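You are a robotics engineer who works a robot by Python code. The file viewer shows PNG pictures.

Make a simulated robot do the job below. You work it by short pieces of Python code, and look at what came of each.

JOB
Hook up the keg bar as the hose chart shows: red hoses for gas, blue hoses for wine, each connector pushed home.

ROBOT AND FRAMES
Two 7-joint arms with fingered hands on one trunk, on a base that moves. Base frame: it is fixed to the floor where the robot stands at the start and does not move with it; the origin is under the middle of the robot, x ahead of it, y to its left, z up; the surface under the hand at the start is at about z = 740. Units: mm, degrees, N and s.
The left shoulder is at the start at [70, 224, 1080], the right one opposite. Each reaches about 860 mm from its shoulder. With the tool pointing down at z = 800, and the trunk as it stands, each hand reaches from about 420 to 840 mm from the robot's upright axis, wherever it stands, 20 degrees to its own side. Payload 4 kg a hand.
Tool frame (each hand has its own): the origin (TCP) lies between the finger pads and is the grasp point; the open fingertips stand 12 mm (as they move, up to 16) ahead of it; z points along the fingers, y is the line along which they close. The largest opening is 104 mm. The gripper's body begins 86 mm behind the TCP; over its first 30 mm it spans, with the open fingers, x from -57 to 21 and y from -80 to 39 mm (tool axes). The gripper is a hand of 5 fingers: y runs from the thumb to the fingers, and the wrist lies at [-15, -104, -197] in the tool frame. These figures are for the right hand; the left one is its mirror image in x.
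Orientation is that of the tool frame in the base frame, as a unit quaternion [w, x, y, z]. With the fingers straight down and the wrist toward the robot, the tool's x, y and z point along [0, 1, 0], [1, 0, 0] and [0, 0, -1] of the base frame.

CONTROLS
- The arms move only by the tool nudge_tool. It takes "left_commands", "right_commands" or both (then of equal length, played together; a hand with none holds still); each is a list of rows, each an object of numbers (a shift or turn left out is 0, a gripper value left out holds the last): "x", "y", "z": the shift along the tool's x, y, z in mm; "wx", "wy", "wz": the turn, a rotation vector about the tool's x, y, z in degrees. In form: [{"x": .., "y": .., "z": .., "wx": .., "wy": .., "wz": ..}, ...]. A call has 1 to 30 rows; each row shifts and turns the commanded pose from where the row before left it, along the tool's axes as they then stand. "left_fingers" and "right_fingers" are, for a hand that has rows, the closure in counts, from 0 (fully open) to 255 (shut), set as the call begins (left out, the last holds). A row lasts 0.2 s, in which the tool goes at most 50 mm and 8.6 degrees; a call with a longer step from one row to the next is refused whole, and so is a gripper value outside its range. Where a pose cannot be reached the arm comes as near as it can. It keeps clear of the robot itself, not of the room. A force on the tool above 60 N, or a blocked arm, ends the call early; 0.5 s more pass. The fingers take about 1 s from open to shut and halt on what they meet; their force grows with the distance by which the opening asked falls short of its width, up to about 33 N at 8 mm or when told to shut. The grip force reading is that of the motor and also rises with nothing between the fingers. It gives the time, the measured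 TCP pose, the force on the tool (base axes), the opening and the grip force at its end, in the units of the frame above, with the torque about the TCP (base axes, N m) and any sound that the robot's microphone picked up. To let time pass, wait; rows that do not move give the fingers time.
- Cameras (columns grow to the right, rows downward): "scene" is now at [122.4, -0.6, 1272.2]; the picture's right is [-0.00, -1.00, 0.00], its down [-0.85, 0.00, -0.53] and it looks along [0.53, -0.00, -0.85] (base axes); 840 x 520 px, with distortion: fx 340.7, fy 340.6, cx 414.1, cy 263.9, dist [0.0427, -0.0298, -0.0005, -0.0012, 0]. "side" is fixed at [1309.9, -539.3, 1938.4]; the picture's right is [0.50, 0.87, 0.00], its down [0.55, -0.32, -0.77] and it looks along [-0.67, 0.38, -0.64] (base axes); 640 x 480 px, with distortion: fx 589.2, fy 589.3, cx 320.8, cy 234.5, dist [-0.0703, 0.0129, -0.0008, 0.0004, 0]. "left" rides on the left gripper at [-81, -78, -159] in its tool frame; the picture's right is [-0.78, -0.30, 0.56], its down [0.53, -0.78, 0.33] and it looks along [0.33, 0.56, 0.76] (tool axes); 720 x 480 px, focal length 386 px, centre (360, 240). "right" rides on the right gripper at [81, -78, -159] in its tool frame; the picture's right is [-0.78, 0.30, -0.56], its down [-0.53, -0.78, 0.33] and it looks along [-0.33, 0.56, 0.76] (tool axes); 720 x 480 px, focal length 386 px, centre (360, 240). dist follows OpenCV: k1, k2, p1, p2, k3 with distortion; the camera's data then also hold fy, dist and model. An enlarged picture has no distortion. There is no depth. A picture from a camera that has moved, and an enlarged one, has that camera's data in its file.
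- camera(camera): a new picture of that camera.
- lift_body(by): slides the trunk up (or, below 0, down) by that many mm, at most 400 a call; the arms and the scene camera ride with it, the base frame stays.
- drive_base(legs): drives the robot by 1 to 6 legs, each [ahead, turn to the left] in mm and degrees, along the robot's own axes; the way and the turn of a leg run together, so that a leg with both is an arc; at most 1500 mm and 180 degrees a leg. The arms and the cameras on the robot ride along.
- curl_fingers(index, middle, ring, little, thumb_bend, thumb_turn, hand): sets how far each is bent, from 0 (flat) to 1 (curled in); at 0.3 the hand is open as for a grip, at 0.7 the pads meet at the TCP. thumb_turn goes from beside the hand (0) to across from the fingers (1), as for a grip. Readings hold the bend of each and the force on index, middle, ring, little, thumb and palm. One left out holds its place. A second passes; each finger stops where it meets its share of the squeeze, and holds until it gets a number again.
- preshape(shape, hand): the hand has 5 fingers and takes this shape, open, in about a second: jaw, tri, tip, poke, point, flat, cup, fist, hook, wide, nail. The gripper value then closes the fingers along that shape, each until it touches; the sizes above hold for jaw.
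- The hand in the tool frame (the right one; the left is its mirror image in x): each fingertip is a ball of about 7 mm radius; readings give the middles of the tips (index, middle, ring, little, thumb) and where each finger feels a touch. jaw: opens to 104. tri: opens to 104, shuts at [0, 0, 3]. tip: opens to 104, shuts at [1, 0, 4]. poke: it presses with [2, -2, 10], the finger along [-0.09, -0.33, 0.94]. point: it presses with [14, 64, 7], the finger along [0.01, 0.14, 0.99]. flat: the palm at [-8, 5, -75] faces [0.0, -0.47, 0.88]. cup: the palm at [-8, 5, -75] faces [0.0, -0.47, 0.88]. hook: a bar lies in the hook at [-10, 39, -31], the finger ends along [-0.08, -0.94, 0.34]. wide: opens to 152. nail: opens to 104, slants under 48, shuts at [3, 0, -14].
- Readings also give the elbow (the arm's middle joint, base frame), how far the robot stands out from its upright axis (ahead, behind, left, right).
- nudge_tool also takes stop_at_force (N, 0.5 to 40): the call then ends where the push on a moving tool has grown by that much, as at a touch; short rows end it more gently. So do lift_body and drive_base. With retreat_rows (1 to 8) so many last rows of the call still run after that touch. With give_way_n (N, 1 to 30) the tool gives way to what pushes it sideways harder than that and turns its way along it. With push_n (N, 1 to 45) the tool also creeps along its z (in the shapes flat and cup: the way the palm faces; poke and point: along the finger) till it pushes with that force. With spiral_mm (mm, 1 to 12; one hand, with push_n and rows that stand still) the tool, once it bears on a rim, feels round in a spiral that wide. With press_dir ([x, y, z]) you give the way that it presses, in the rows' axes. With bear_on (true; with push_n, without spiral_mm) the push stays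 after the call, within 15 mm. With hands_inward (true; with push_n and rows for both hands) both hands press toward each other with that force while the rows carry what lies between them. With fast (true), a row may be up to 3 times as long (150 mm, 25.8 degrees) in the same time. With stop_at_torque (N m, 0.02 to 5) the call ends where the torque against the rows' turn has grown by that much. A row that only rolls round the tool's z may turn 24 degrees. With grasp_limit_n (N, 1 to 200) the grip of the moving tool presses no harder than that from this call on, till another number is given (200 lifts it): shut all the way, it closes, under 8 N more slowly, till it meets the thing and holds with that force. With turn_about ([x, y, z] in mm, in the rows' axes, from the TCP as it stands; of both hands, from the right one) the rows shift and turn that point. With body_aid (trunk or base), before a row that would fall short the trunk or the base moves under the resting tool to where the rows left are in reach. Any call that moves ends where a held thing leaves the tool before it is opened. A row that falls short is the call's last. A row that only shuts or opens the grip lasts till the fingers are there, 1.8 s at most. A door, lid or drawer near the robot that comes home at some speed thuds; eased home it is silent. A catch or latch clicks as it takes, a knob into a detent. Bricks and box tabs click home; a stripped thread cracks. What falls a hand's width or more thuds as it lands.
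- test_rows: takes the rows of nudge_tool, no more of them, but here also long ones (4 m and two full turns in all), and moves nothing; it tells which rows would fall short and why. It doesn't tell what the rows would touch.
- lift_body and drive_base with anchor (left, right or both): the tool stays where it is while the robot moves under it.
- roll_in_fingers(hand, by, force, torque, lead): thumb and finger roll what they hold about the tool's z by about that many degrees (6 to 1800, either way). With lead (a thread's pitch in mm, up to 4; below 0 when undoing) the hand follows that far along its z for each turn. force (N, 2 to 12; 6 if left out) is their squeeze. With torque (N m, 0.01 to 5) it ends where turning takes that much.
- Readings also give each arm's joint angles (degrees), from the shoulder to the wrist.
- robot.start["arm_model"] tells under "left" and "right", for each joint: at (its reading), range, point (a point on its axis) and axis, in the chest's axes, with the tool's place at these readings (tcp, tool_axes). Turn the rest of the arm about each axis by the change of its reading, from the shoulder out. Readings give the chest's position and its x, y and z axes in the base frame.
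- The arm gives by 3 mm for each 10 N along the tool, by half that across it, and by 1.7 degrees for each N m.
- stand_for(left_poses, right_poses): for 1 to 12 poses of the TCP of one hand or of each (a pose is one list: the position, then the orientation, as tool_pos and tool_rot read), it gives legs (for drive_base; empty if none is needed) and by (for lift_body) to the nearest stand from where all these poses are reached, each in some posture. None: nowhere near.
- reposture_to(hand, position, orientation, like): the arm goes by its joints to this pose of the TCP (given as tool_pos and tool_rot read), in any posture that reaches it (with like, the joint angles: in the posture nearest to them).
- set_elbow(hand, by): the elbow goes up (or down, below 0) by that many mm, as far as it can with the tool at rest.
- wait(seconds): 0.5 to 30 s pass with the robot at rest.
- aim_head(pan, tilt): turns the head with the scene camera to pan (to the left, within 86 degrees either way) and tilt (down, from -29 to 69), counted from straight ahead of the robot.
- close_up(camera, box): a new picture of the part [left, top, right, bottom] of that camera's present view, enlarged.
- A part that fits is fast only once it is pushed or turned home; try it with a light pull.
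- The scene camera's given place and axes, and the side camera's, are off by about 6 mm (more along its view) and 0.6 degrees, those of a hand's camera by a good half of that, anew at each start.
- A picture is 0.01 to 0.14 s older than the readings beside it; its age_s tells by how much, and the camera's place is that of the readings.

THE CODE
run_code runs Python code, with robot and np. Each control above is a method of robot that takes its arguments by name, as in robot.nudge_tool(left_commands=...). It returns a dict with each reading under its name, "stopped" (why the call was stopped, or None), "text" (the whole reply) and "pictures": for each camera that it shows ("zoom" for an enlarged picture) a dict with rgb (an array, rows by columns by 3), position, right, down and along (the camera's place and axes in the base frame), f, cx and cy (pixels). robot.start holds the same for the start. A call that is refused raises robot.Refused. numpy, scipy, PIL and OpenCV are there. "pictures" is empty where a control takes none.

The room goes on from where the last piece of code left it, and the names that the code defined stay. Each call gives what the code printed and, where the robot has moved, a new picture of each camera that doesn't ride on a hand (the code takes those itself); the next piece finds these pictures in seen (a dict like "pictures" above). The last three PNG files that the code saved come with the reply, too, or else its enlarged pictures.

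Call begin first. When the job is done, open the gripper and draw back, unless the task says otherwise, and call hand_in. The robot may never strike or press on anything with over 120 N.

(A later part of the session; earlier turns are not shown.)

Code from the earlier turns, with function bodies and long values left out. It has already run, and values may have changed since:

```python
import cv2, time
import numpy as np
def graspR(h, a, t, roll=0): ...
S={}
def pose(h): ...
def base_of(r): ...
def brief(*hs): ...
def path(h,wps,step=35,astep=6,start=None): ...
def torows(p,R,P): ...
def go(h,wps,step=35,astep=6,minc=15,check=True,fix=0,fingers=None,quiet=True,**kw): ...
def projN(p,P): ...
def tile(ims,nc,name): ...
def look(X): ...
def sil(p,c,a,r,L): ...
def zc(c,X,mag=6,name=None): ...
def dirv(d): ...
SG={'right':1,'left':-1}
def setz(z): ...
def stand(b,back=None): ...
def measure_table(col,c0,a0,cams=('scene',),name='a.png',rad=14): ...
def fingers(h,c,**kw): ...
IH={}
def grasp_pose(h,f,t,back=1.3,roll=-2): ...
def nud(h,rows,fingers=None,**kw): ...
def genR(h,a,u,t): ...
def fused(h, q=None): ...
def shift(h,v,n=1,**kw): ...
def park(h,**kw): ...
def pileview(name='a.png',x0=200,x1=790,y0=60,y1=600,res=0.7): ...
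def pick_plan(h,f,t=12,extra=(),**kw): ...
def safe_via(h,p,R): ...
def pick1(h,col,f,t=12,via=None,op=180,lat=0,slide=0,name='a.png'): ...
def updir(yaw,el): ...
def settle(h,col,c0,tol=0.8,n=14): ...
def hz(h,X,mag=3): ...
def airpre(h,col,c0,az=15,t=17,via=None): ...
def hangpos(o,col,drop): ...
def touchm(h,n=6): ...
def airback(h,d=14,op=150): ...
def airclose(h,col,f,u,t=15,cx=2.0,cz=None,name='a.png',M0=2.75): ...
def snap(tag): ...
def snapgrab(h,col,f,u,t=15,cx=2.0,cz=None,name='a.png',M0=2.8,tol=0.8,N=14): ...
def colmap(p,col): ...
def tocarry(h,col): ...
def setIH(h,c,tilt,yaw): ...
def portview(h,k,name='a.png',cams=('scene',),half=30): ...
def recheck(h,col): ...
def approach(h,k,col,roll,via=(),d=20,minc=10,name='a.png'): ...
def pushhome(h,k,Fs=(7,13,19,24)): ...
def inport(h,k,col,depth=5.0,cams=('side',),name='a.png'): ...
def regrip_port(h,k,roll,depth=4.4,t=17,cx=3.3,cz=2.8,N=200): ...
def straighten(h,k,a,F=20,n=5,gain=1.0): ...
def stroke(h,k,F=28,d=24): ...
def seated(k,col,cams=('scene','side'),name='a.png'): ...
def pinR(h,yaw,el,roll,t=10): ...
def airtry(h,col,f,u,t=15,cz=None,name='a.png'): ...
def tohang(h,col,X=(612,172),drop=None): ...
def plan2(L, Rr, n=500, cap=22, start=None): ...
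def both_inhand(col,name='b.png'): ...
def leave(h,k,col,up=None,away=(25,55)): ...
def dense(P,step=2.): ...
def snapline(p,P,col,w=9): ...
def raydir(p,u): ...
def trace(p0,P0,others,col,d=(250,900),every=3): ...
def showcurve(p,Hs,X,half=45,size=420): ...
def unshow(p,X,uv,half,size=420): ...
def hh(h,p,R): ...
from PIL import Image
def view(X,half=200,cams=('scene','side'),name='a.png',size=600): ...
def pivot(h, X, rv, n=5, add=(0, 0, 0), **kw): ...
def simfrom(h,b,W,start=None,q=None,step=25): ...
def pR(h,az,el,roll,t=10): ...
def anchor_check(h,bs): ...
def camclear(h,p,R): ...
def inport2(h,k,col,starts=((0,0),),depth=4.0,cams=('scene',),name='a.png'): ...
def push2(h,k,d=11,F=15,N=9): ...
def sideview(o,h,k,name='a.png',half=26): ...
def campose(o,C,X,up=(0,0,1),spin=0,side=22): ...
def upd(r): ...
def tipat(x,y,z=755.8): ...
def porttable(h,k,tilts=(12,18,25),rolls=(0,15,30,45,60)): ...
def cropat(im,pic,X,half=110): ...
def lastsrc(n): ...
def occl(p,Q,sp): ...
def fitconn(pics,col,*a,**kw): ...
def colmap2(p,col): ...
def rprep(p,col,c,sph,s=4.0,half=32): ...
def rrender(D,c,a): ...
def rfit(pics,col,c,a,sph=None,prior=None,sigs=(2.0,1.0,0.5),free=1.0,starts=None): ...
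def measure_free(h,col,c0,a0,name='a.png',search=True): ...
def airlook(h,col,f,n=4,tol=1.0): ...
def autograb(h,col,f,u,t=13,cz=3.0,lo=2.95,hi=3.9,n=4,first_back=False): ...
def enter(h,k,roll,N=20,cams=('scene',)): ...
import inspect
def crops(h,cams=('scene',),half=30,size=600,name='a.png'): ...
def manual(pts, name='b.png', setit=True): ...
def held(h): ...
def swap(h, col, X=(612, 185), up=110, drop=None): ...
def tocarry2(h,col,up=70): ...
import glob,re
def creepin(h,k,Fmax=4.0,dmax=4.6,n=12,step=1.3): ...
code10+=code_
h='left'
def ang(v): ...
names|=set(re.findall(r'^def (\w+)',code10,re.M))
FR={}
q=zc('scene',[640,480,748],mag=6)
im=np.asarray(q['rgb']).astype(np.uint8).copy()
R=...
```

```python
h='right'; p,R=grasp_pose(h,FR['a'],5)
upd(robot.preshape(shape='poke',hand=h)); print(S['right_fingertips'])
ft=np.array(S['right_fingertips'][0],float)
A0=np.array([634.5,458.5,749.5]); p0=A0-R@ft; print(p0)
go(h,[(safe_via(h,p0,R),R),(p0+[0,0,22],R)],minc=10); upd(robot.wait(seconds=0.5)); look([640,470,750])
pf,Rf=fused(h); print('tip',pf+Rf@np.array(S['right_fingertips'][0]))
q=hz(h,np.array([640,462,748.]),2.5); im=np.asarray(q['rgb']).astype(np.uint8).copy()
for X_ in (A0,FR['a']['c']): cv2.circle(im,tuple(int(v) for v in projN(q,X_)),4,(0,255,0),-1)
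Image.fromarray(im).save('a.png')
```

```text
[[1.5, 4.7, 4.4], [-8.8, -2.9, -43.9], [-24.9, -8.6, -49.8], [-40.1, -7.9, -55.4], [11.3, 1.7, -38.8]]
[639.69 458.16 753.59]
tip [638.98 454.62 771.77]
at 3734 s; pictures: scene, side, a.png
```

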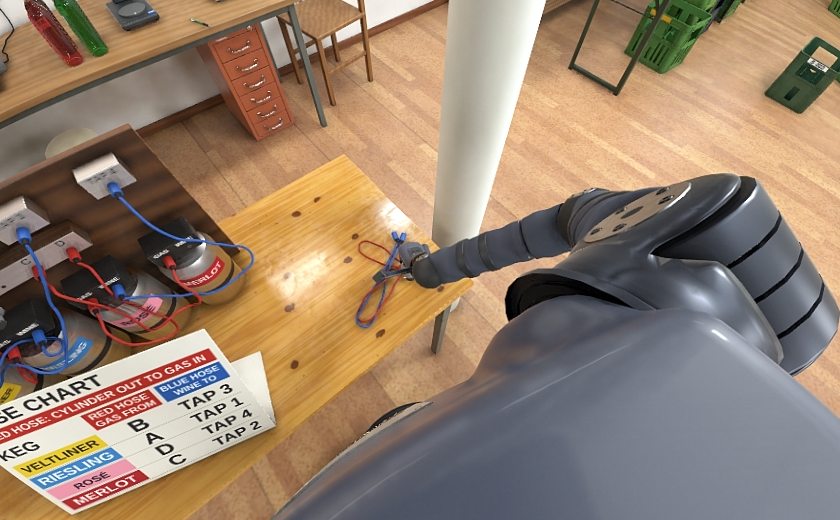

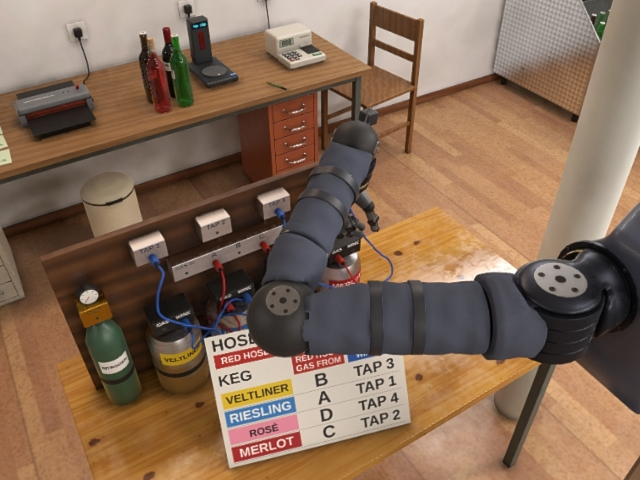

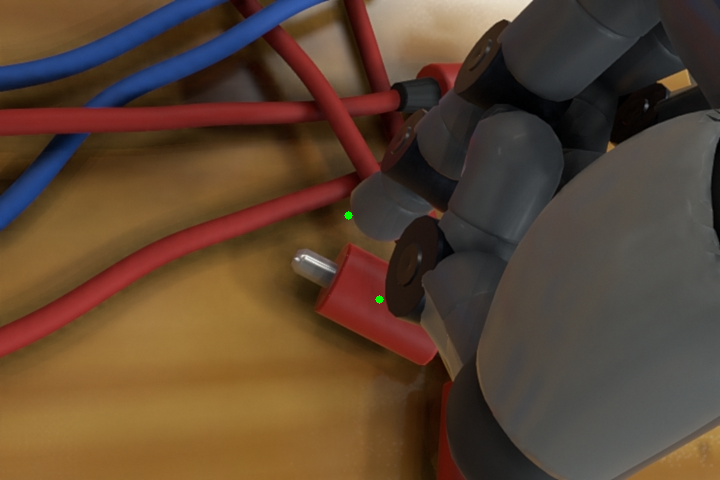

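```python
def tipw(h,j=0):
    pf,Rf=fused(h); return pf+Rf@np.array(S[h+'_fingertips'][j])
A0=np.array([634.5,458,749.8])
shift(h,(A0-tipw(h))*[1,1,0]); nud(h,[{}]*2); print(tipw(h))
r=shift(h,A0-tipw(h),n=5,stop_at_force=3); nud(h,[{}]*2); print(r['stopped'],tipw(h),S['right_force'])
r=shift(h,np.array([24,-8,0.]),n=8,stop_at_force=3); r=shift(h,np.array([8,0,0.]),n=3,stop_at_force=3); print(r['stopped'],tipw(h),S['right_force'])
shift(h,[-4,0,0]); shift(h,[0,0,45],n=3)
q=hz(h,np.array([655,462,748.]),2); Image.fromarray(np.asarray(q['rgb']).astype(np.uint8)).save('a.png')
```

```text
[634.34 457.02 772.3 ]
None [635.05 458.4  750.5 ] [0.0, 0.1, -0.2]
None [665.19 452.47 749.68] [-0.8, -0.2, 0.2]
at 3743 s; pictures: scene, side, a.png
```

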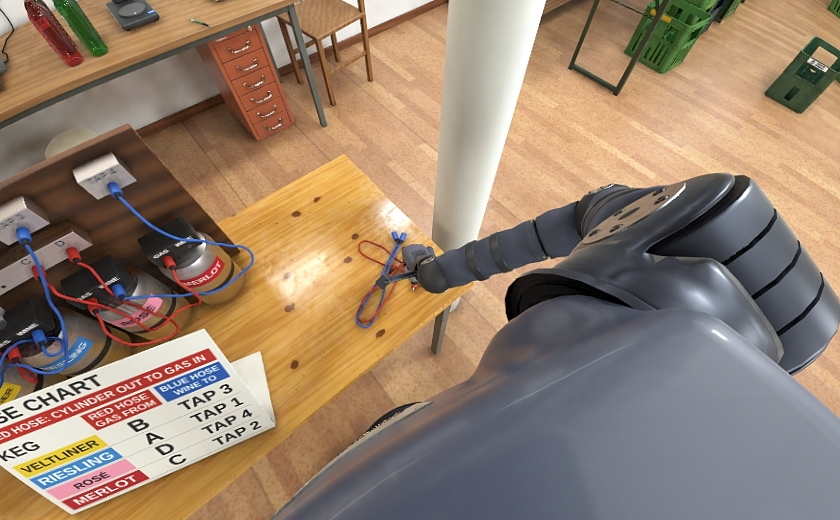

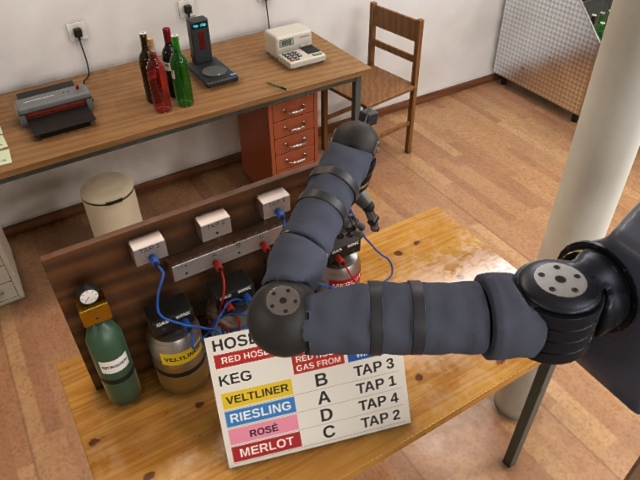

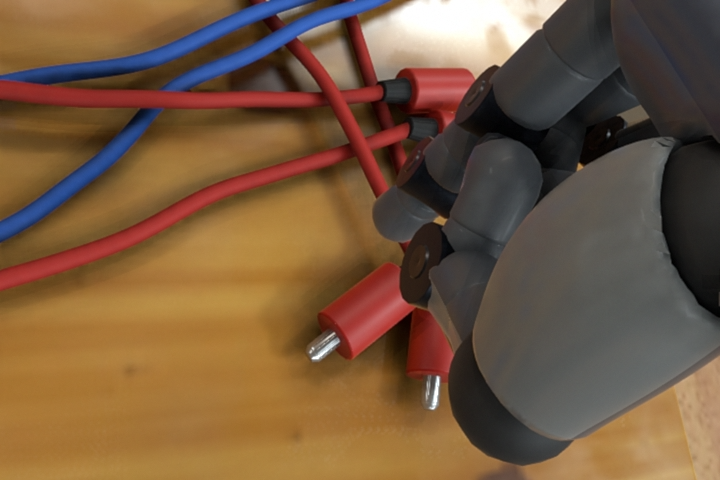

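```python
p,R=pose(h); go(h,[(p+[-30,-20,170],R)],minc=10); upd(robot.preshape(shape='tri',hand=h)); fingers(h,180)
pileview(x0=560,x1=780,y0=380,y1=580,res=0.3)
fa=measure_table('red',np.array([670,465,747.7]),dirv(-55),name=None,rad=9); fb=measure_table('red',FR['b']['c'],FR['b']['a'],name=None,rad=9)
```

```text
conn [674.92 464.03 747.05] -54.3 pitch -0.0 [74] (0.37, 0.143, 0.32, [])
conn [682.47 487.14 747.05] -13.9 pitch -0.0 [73] (0.39, 0.151, 0.18, [])
at 3748 s; pictures: scene, side, a.png
```

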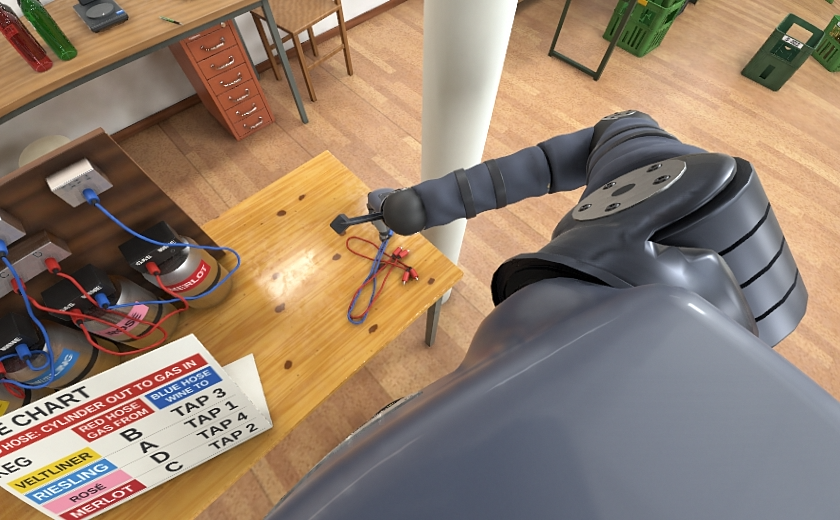

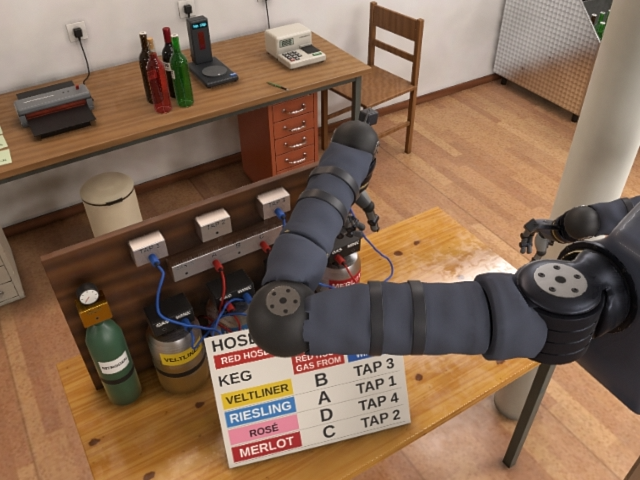

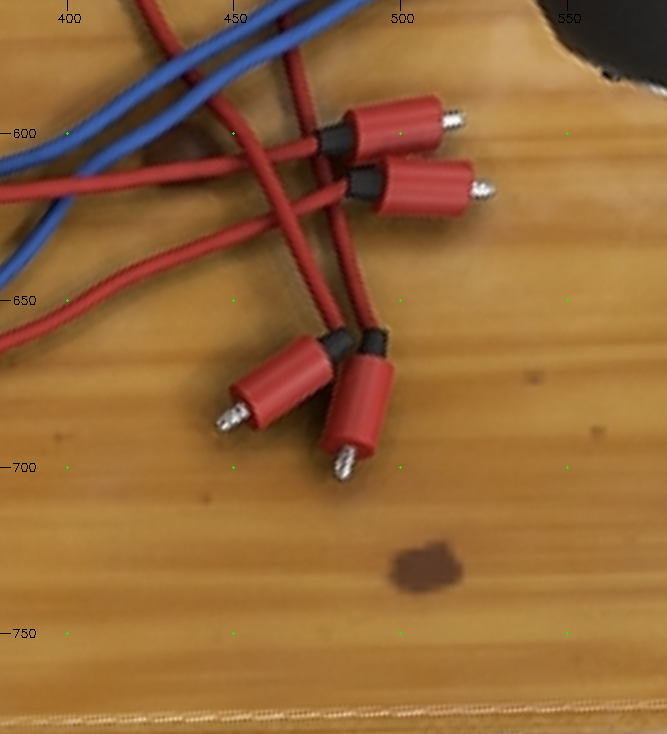

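```python
b_=pick_plan('right',fa,t=10); print(b_)
p,R=grasp_pose('right',fa,10); hd=base_of(S)[2]
print(R.round(2).T.tolist())
W=[(p+[0,0,40],R),(p,R),(p+[0,-10,40],R),(p+[5,-60,90],R),(np.array([680,340,900.]),pR('right',270,10,20)),(np.array([660,300,1050.]),pR('right',265,25,20)),(np.array([640,280,1250.]),pR('right',265,35,15)),(np.array([612,230,1470.]),pR('right',265,42,10))]
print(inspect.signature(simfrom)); print(pR('right',270,10,20).round(2).T.tolist(),SG)
print(simfrom('right',tuple(base_of(S)),W))
```

```text
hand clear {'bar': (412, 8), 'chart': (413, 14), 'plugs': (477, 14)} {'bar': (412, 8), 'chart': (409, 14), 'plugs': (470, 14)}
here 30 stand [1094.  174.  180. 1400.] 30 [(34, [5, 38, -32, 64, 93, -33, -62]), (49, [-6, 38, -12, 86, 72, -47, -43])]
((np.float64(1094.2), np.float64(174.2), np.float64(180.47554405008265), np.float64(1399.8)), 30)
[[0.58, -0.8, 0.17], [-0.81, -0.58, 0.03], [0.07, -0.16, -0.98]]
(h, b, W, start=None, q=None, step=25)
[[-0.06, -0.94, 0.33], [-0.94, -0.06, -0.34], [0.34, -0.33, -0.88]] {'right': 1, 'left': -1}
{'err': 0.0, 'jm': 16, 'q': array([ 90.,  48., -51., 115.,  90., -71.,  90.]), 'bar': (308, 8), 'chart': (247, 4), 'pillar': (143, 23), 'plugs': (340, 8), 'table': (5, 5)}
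at 3748 s; pictures: none, as the robot has not moved
```

```python
ok=pick1('right','red',fa,t=10,op=203,slide=-22,lat=1.0); print(ok); brief('right'); touchm('right',3)
```

```text
conn [674.77 463.22 747.06] -51.5 pitch -0.0 [67] (0.36, 0.146, 0.29, [])
down z 753.3 [0.6, 0.6, 4.5] [0.0, 1.7, 0.0, 0.0, 3.2, 0.0]
   gap 11.5 F [7.3, 9.1, 0.1, 0.0, 14.7, 0.1] d [[0.5, -4.8, 0.7], [-0.7, -3.4, 0.2], [-0.1, 5.8, -1.0]] touch [[8.2, 7.9, 5.0], [-10.4, 8.6, 3.2], [0.1, -7.6, 1.7]]
   gap 11.6 F [5.2, 4.5, 0.1, 0.0, 10.2, 0.1] d [[-1.3, -4.7, 1.1], [-0.8, -6.8, -0.9], [0.1, 5.8, -0.8]] touch [[7.9, 7.9, 4.9], [-9.8, 5.8, 2.4], [0.3, -7.6, 1.9]]
True
t 3761.7 stopped None base [1092.5  173.2 -179.5 1399.7]
  right [672.8, 462.4, 766.1] [0.055, 0.893, -0.442, 0.071] F [-0.5, 0.4, 0.9] gap 11.6 grip 11.6 q [52.0, 46.0, -126.0, 66.0, 54.0, 19.0, 31.0]
   touch z [4.9 1.9 2.2] M 3.02 dz [ 1.1 -1.4 -0.5] dx [ 0.1  0.  -0.1] x [ 9.3 -9.   0.1] y [ 7.   7.3 -7.7] gap 12.0 F [5.2, 4.5, 10.4]
at 3763 s; pictures: scene, side, a.png
```

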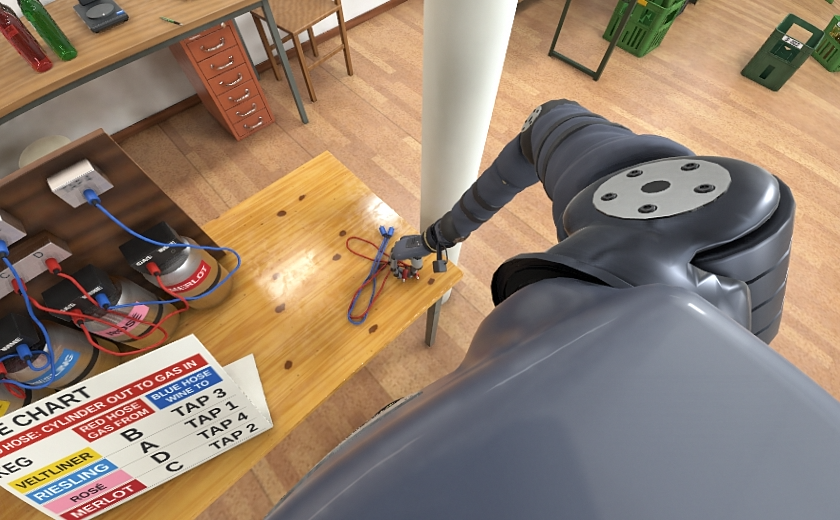

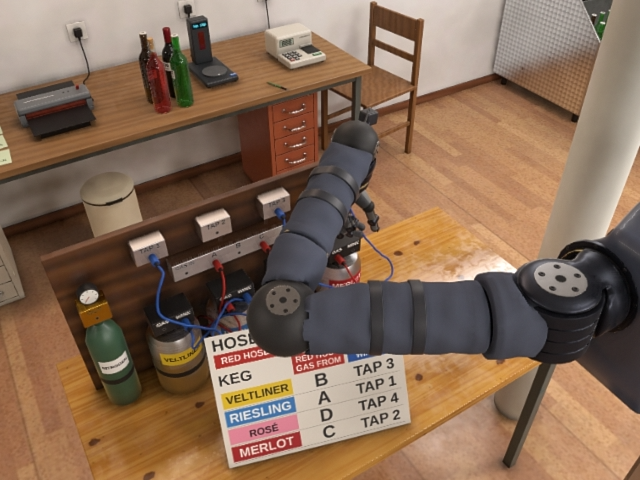

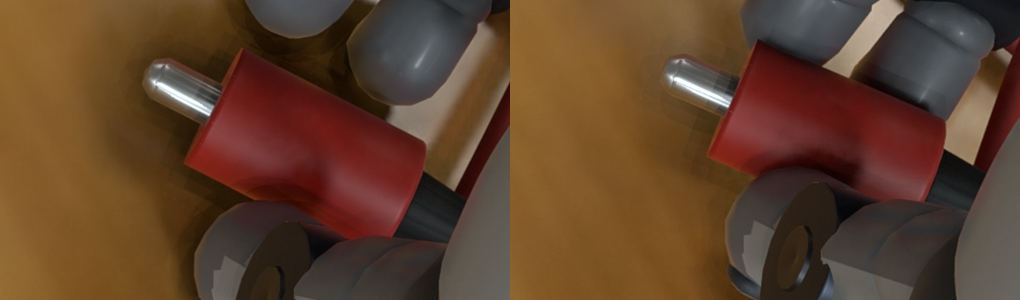

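```python
h='right'; p,R=pose(h)
W=[(p+[5,-12,25],R),(np.array([700,395,830.]),pR('right',285,8,15)),(np.array([715,345,880.]),pR('right',275,12,20))]
print(robot.test_rows(right_commands=torows(*pose(h),path(h,W,35,6))[:30])['text'][:300])
r=go(h,W,step=10,astep=4,stop_at_force=2.5); brief(h); touchm(h,1); view([630,430,780],half=170,cams=('scene',),size=800)
```

```text
every row is in reach
right fingertips at the last pose, as now bent (base frame): [[706.0, 333.0, 876.0], [705.0, 350.0, 870.0], [695.0, 390.0, 929.0], [693.0, 403.0, 930.0], [728.0, 345.0, 882.0]]
t 3770.0 stopped None base [1091.6  172.9 -179.5 1398.5]
  right [716.4, 343.1, 878.4] [0.0, 0.714, -0.652, 0.255] F [0.9, 0.0, -1.0] gap 11.0 grip 11.2 q [34.0, 56.0, -80.0, 104.0, 45.0, -37.0, 60.0]
   touch z [5.3 1.9 3.2] M 3.47 dz [ 2.3 -1.3 -0.2] dx [ 0.  -1.4  0. ] x [ 8.1 -8.9 -0.3] y [ 6.3  6.9 -9.5] gap 10.5 F [4.6, 5.3, 9.7]
at 3770 s; pictures: scene, side, a.png
```

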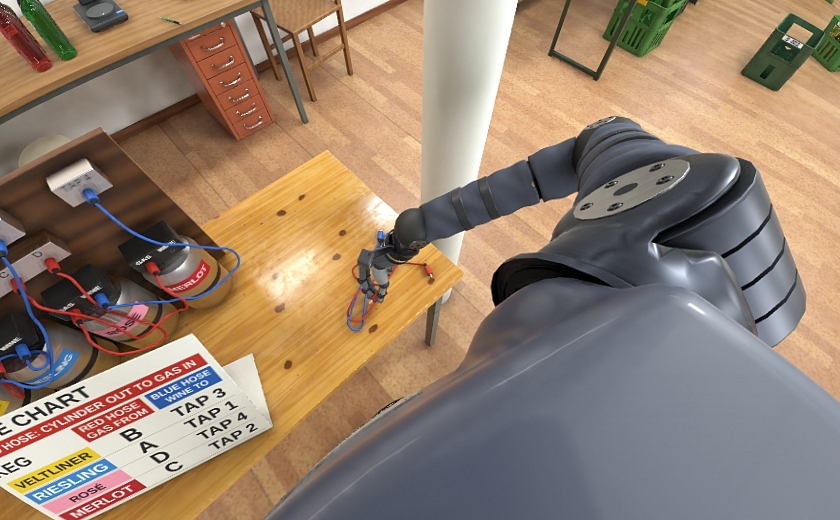

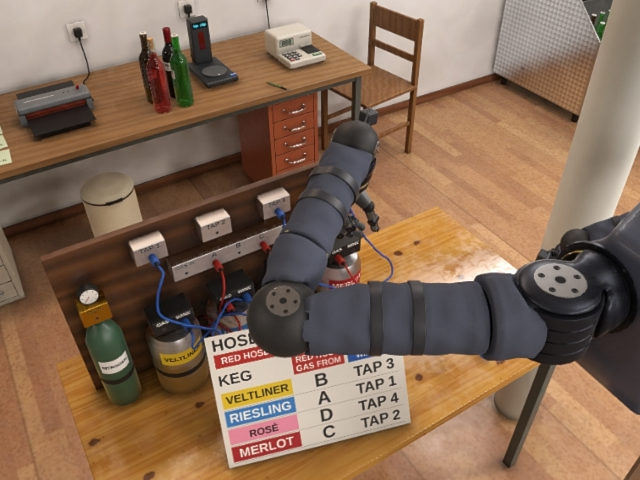

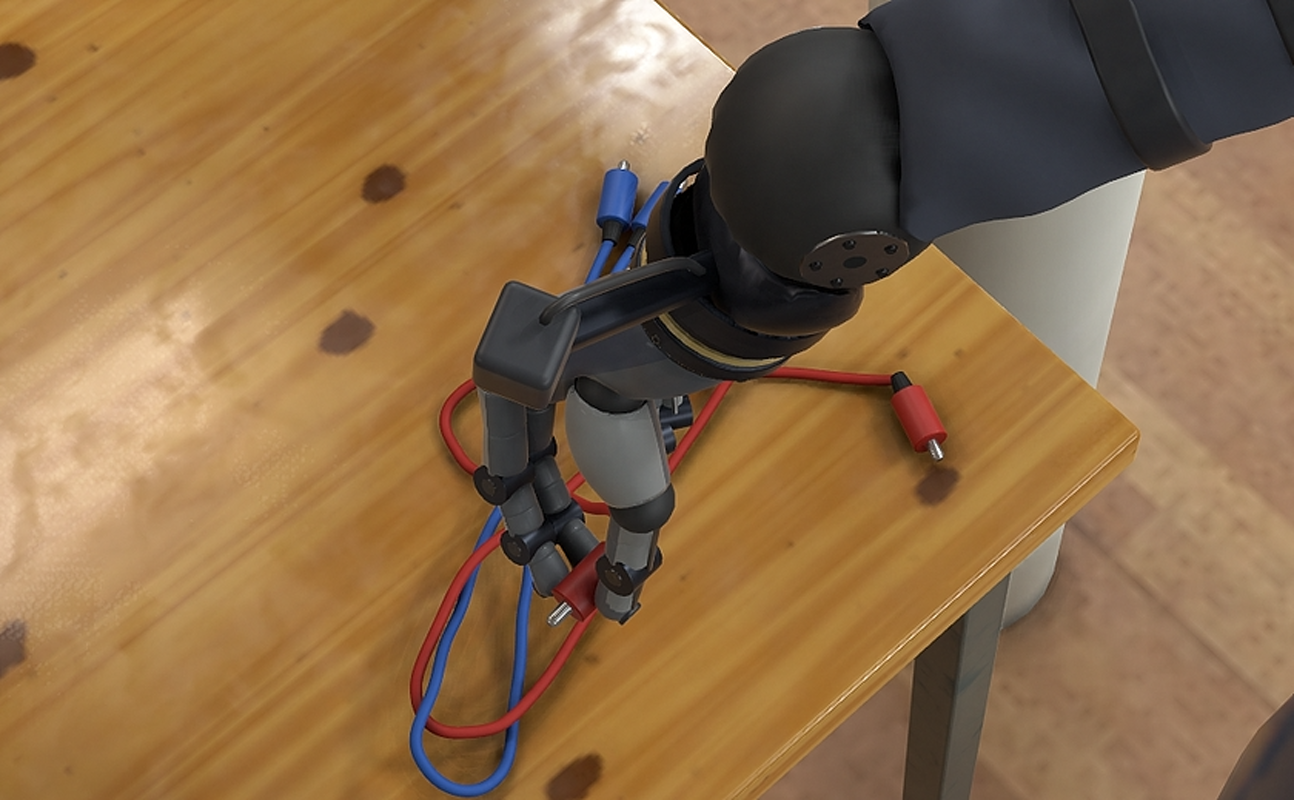

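```python
r=go(h,[(np.array([700,280,930.]),pR('right',270,18,25)),(np.array([670,250,1000.]),pR('right',268,25,25))],step=10,astep=4,stop_at_force=2.5); brief(h); touchm(h,1); view([630,400,790],half=170,cams=('scene',),size=800)
```

```text
t 3777.4 stopped None base [1091.7  172.9 -179.5 1398.5]
  right [670.1, 250.5, 1000.5] [0.063, 0.667, -0.65, 0.36] F [0.2, -0.5, -0.8] gap 10.2 grip 11.1 q [42.0, 50.0, -72.0, 110.0, 62.0, -46.0, 66.0]
   touch z [5.3 2.  2.8] M 3.37 dz [ 1.4 -1.2 -0.6] dx [ 0.4 -0.3  1.3] x [ 8.2 -7.8  1. ] y [ 7.2  7.6 -8.4] gap 10.2 F [4.7, 5.5, 9.8]
at 3778 s; pictures: scene, side, a.png
```

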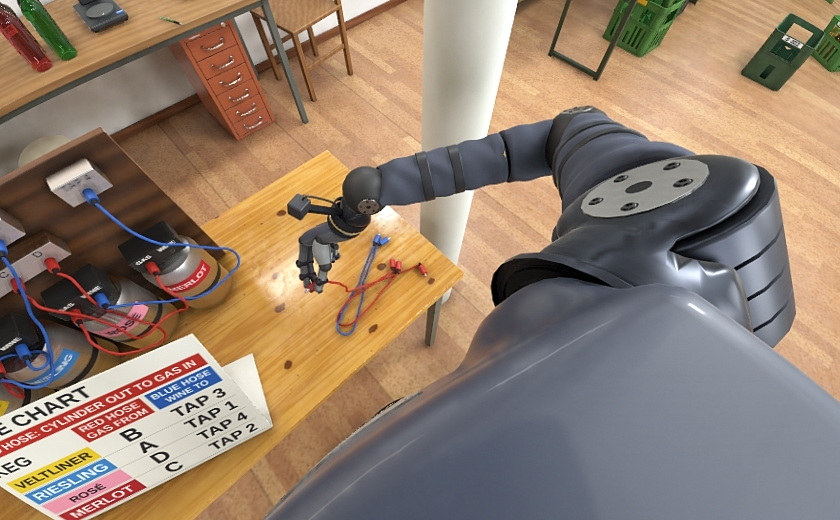

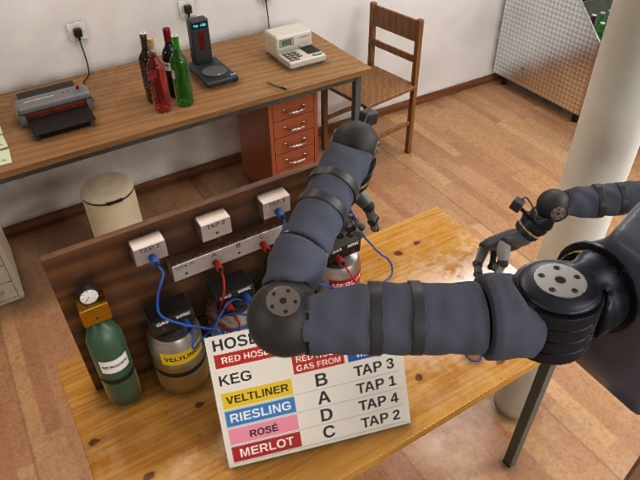

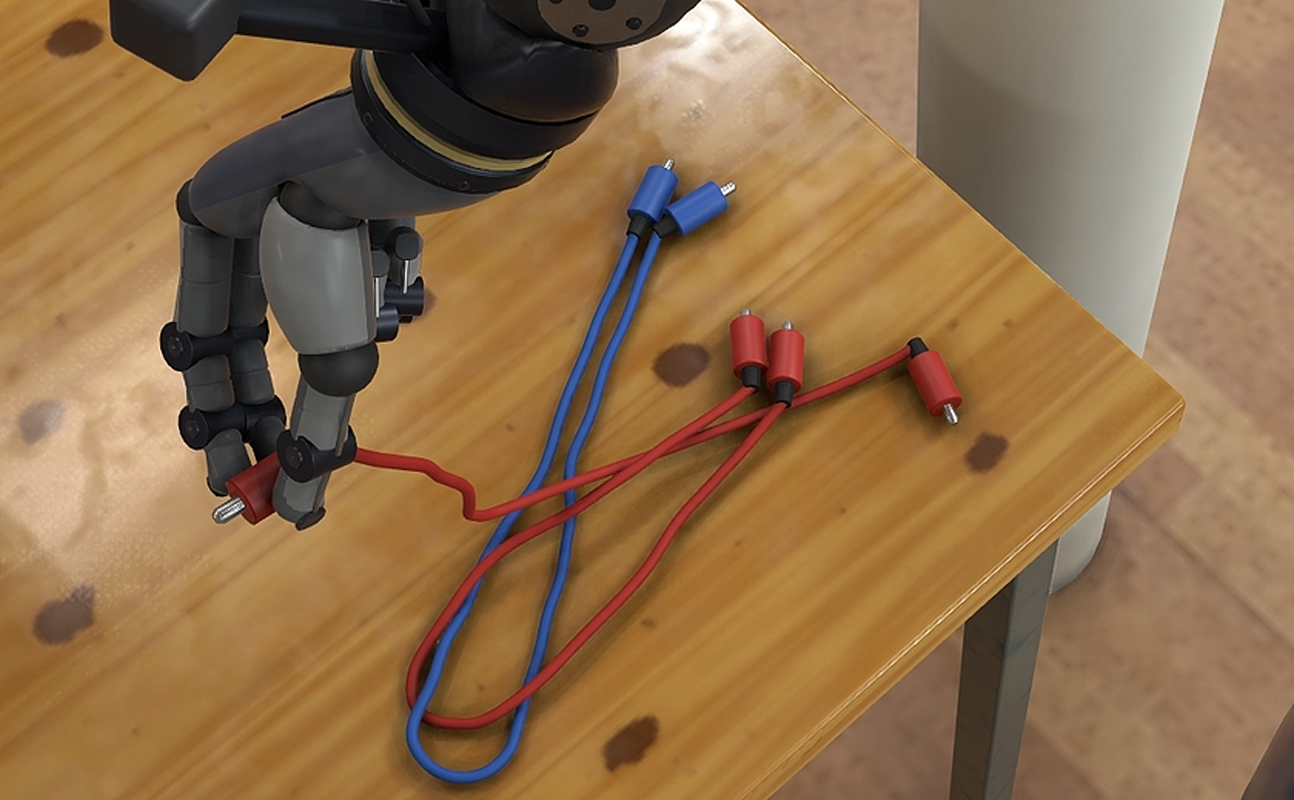

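```python
r=go(h,[(np.array([590,290,1060.]),pR('right',266,30,22)),(np.array([560,290,1150.]),pR('right',265,35,18))],step=8,astep=4,stop_at_force=2.5); brief(h); touchm(h,1); view([610,400,810],half=170,cams=('scene',),size=800)
```

```text
t 3786.2 stopped None base [1091.6  175.2 -179.5 1399.2]
  right [560.8, 290.5, 1152.2] [-0.173, -0.641, 0.652, -0.366] F [-0.1, 0.4, -0.5] gap 9.4 grip 11.0 q [55.0, 55.0, -62.0, 105.0, 83.0, -48.0, 57.0]
   touch z [5.7 2.4 3.6] M 3.90 dz [ 1.9 -1.7  0. ] dx [-0.7  0.8 -0.6] x [ 8.1 -8.1 -0.4] y [ 7.3  7.3 -8.5] gap 9.4 F [5.3, 4.1, 9.5]
at 3787 s; pictures: scene, side, a.png
```

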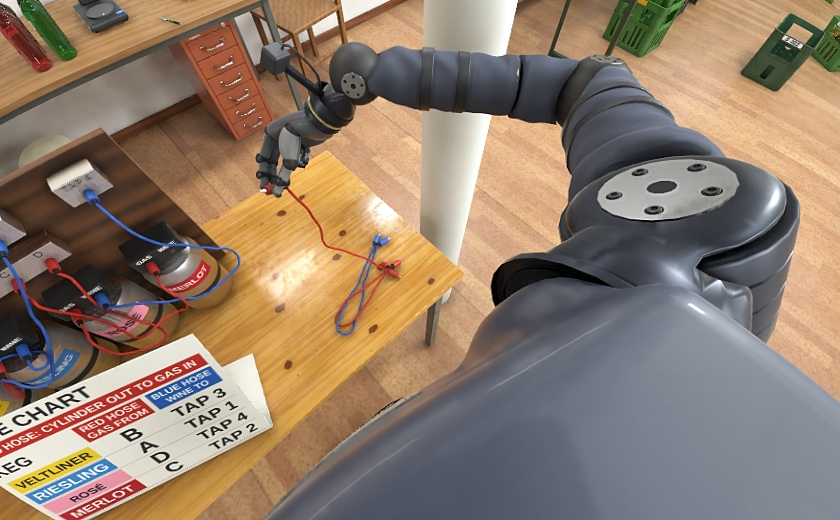

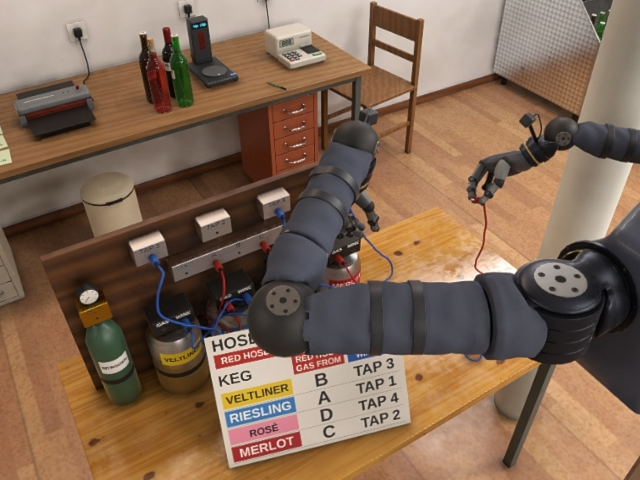

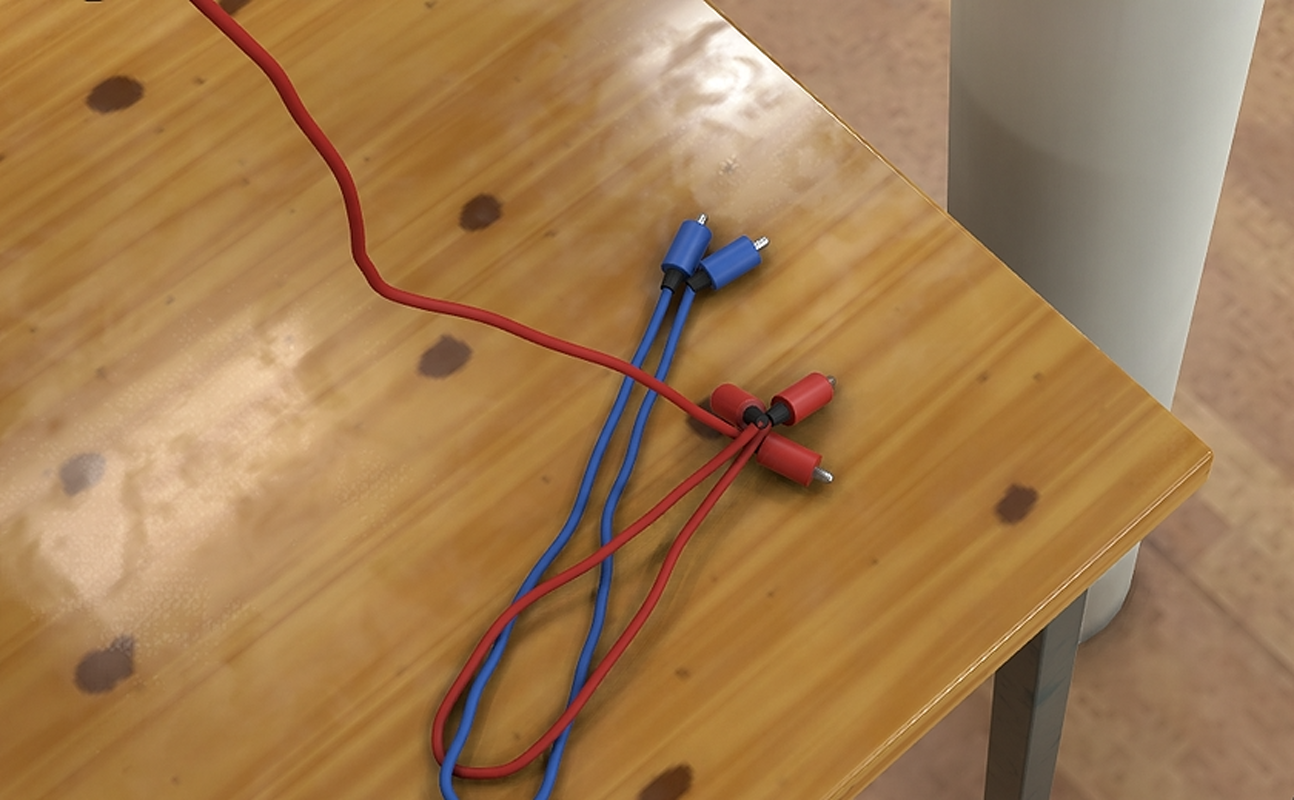

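```python
r=go(h,[(np.array([570,330,1230.]),pR('right',265,40,14)),(np.array([585,340,1290.]),pR('right',265,42,10))],step=10,astep=4,stop_at_force=2.5); brief(h); touchm(h,1); view([600,380,830],half=170,cams=('scene',),size=800)
```

```text
t 3793.7 stopped None base [1091.7  174.1 -179.5 1402.2]
  right [584.7, 340.6, 1288.9] [-0.268, -0.623, 0.642, -0.358] F [0.1, -0.8, -0.8] gap 10.1 grip 16.0 q [58.0, 70.0, -52.0, 117.0, 94.0, -46.0, 60.0]
   touch z [5.3 2.  2.9] M 3.40 dz [ 1.2 -0.3 -0.4] dx [-1.4  0.9  0.8] x [ 7.7 -8.3  0.1] y [ 6.7  7.  -8.8] gap 10.1 F [7.6, 6.3, 13.8]
at 3795 s; pictures: scene, side, a.png
```

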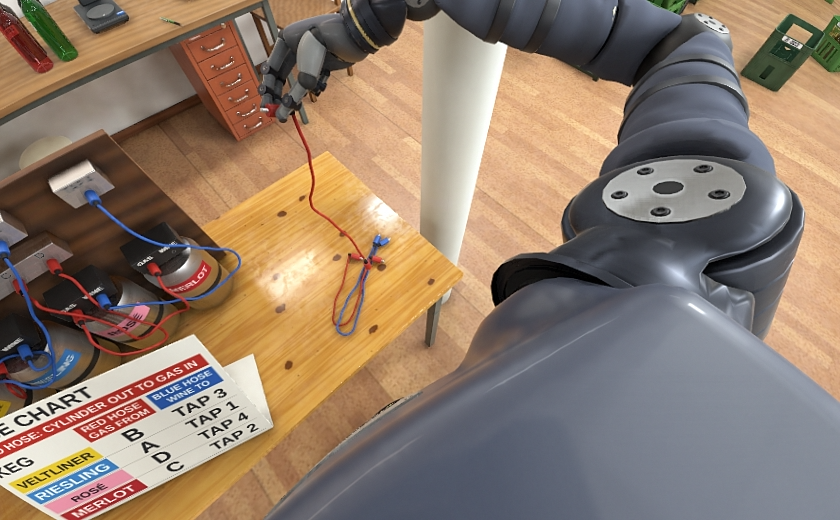

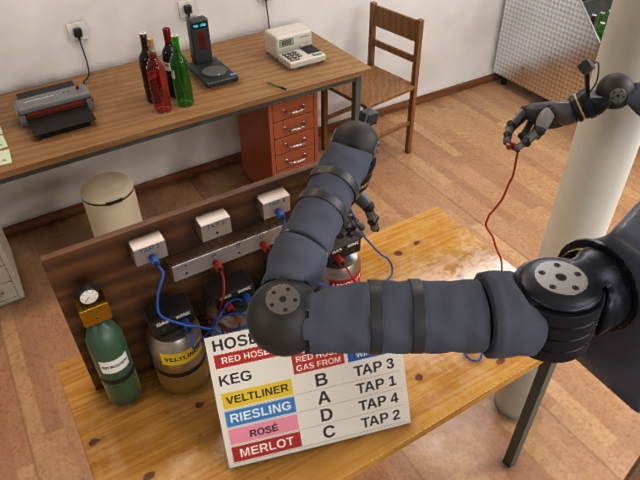

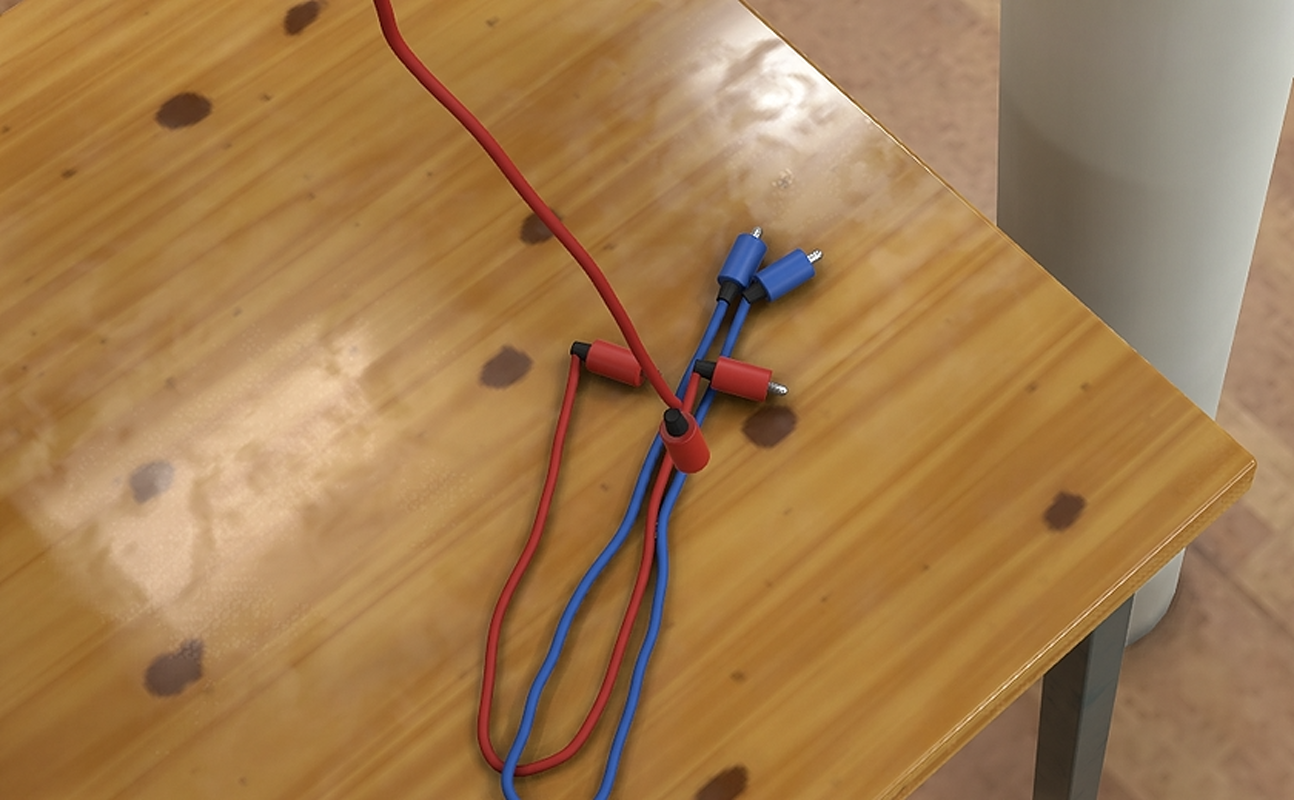

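```python
nud(h,[{}]*2,255,grasp_limit_n=10)
go(h,[(np.array([600,215,1435.]),pR('right',262,42,10))],step=18); setz(1435)
upd(robot.drive_base(legs=[[0,-14],[-40,0]],anchor='right')); print(base_of(S),S['stopped']); hd=base_of(S)[2]
go(h,[(np.array([605,195,1480.]),graspR('right',updir(hd+90,42),10,10))],step=15); touchm(h,2); upd(robot.wait(seconds=1.5))
c0=hangpos('right','red',455); print(c0)
u,f=airpre('left','red',c0,t=10); tile(f['ims'],2,'a.png'); touchm(h,1)
```

```text
(1131.2, 165.0, 166.26113439619618, 1436.1) None
   touch z [4.7 2.6 3.8] M 3.70 dz [ 2.  -0.2  1.3] dx [-1.2  1.9  0. ] x [ 8.1 -7.6  0. ] y [ 6.8  6.8 -8.6] gap 10.1 F [4.6, 4.3, 8.8]
guess [ 610.91  224.29 1026.6 ] blobs [array([ 614.,  201., 1027.]), array([ 682.,  332., 1027.]), array([ 515.,  113., 1027.]), array([ 523.,   87., 1027.])]
[ 613.51  200.64 1026.6 ]
settled after 2
free [ 611.68  200.66 1030.41] [ 0.01  0.   -1.  ] [99, 99] (3.9, 0.1, 0, [-0.2])
   touch z [4.6 1.6 3.8] M 3.33 dz [ 0.5 -0.9  1.3] dx [-0.3 -0.6 -0.7] x [ 8.1 -9.3 -0.7] y [ 7.   6.5 -8.2] gap 9.9 F [4.6, 4.1, 8.6]
at 3822 s; pictures: scene, side, a.png
```

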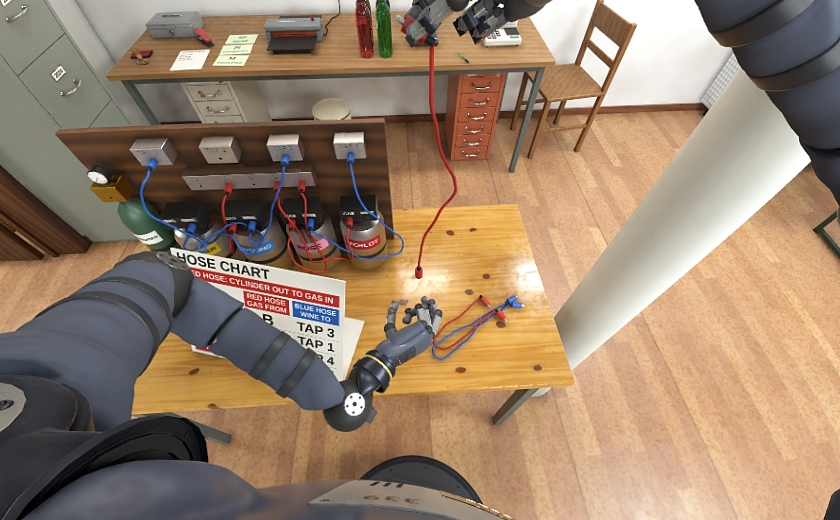

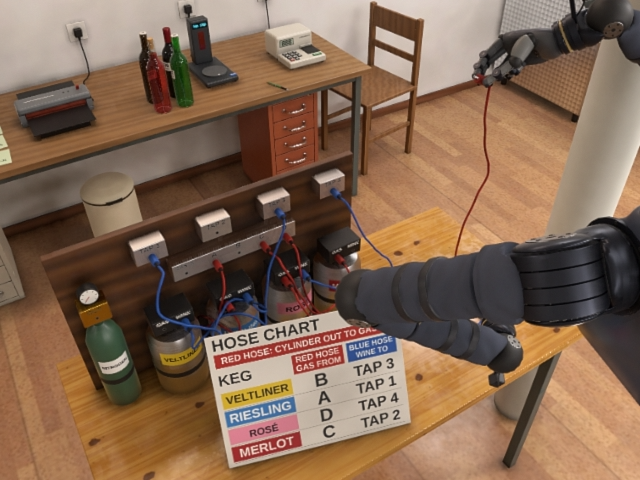

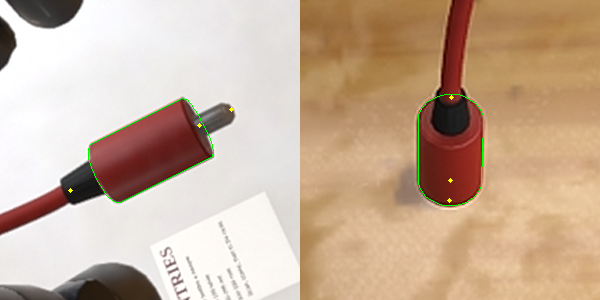

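```python
ok=autograb('left','red',f,u,t=8,cz=3.3,n=3,lo=2.85,hi=3.45); print(ok); nud('left',[{}]*2,255,grasp_limit_n=10); touchm('left',5); touchm('right',5)
```

```text
free [ 611.22  199.85 1030.31] [-0.  0. -1.] [100, 95] (3.4, 0.1, 0, [-1.0])
free [ 611.25  199.84 1030.26] [-0.  0. -1.] [100, 95] (3.5, 0.1, 0, [-1.0])
   touch z [4.4 2.9 2. ] M 3.11 dz [ 0.3 -1.2 -0.6] dx [ 0.3  0.9 -0.2] x [-8.7  9.2 -0.4] y [  3.9   3.9 -11.2] gap 10.1 F [6.3, 6.3, 12.6]
   touch z [4.2 2.9 2.1] M 3.07 dz [ 0.1 -1.2 -0.5] dx [0.2 0.3 0.4] x [-8.8  8.6  0.2] y [  3.8   3.8 -11.1] gap 10.1 F [6.2, 6.4, 12.8]
try 0 cz 3.3 M 3.07
True
   touch z [4.1 3.3 1.7] M 3.01 dz [-0.  -0.8 -1.1] dx [0.1 1.  0.1] x [-8.9  9.3  0. ] y [  4.4   4.3 -11.1] gap 9.3 F [4.8, 4.7, 9.5]
   touch z [5.2 1.3 4.3] M 3.59 dz [ 2.8 -2.1  1.4] dx [-0.5  0.5  0.2] x [ 7.6 -7.9 -0.2] y [ 6.7  5.9 -9.2] gap 10.9 F [5.1, 3.8, 8.4]
at 3843 s; pictures: scene, side, b.png, a.png
```

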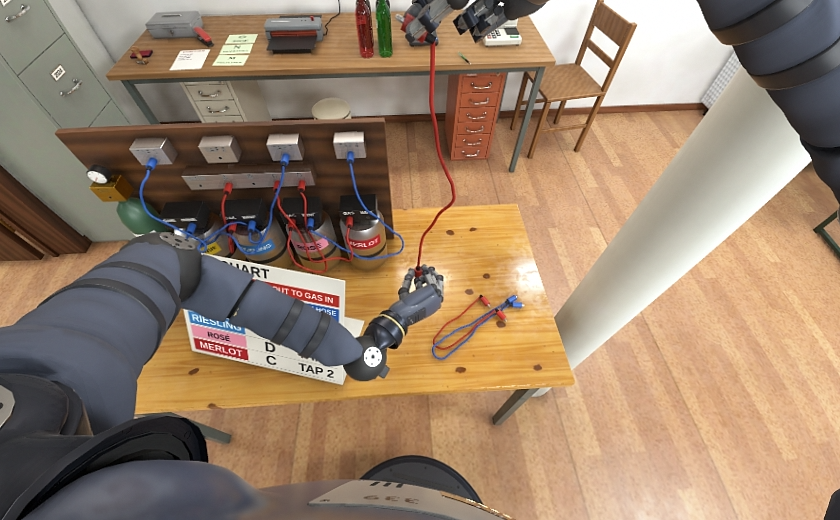

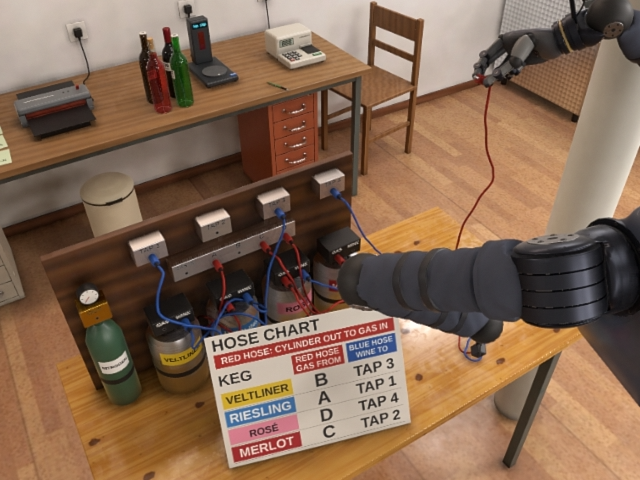

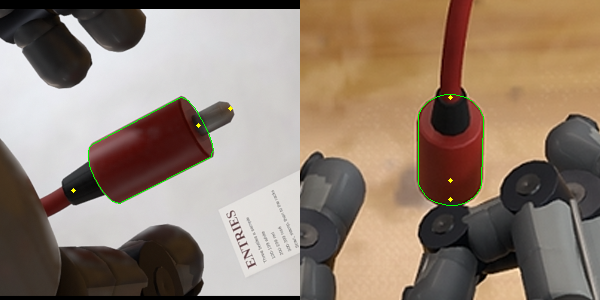

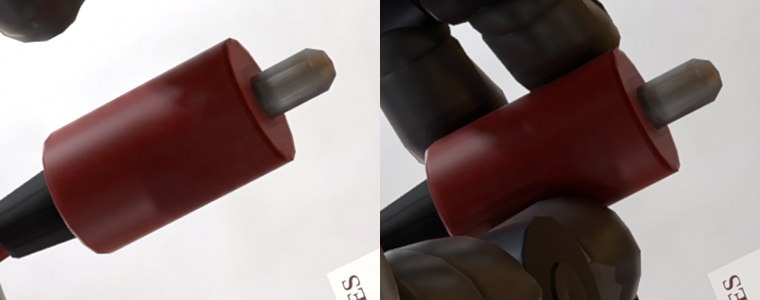

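```python
u=swap('left','red',drop=425); touchm('left',2)
if u is not None:
    airback('right',55); upd(robot.wait(seconds=2)); c0=hangpos('left','red',452); print(c0)
    R=genR('right',[0,0,-1],u,10); go('right',[(c0-u*65-R[:,1]*20+[0,0,5],R)],minc=20); look(c0); settle('right','red',c0)
    f=measure_free('right','red',c0,[0,0,-1],name='a.png')
```

```text
0 [4.8, 5.1, 0.1, 0.1, 9.9, 0.0] [4.9, 3.7, 0.0, 0.1, 8.4, 0.1] [-0.4, 0.1, -0.2] [-0.2, 0.8, 0.8]
1 [5.0, 5.3, 0.1, 0.0, 10.1, 0.0] [4.3, 4.3, 0.0, 0.0, 8.5, 0.0] [-0.7, 0.3, -1.5] [0.5, -0.5, -0.4]
2 [4.8, 5.2, 0.0, 0.1, 9.8, 0.1] [4.7, 4.1, 0.0, 0.0, 8.9, 0.0] [-0.7, 0.6, -0.8] [-0.8, -0.9, -0.8]
3 [4.5, 5.6, 0.0, 0.0, 10.1, 0.1] [4.5, 4.5, 0.1, 0.0, 8.8, 0.0] [0.7, -0.5, -0.6] [-0.3, 0.5, -0.1]
   touch z [4.4 4.4 3. ] M 3.93 dz [-0.6 -0.3 -0.1] dx [0.1 0.5 0.2] x [-8.8  9.2  0. ] y [  5.6   4.  -11. ] gap 7.5 F [4.9, 5.2, 10.1]
guess [ 610.29  174.83 1019.3 ] blobs [array([ 597.,  167., 1019.]), array([ 509.,  111., 1019.]), array([ 517.,   82., 1019.]), array([ 669.,   21., 1019.])]
[ 597.02  166.99 1019.3 ]
settled after 2
free [ 599.89  167.73 1029.9 ] [ 0.01  0.   -1.  ] [100, 99] (5.1, 0.1, 0, [0.7])
at 3880 s; pictures: scene, side, a.png
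```

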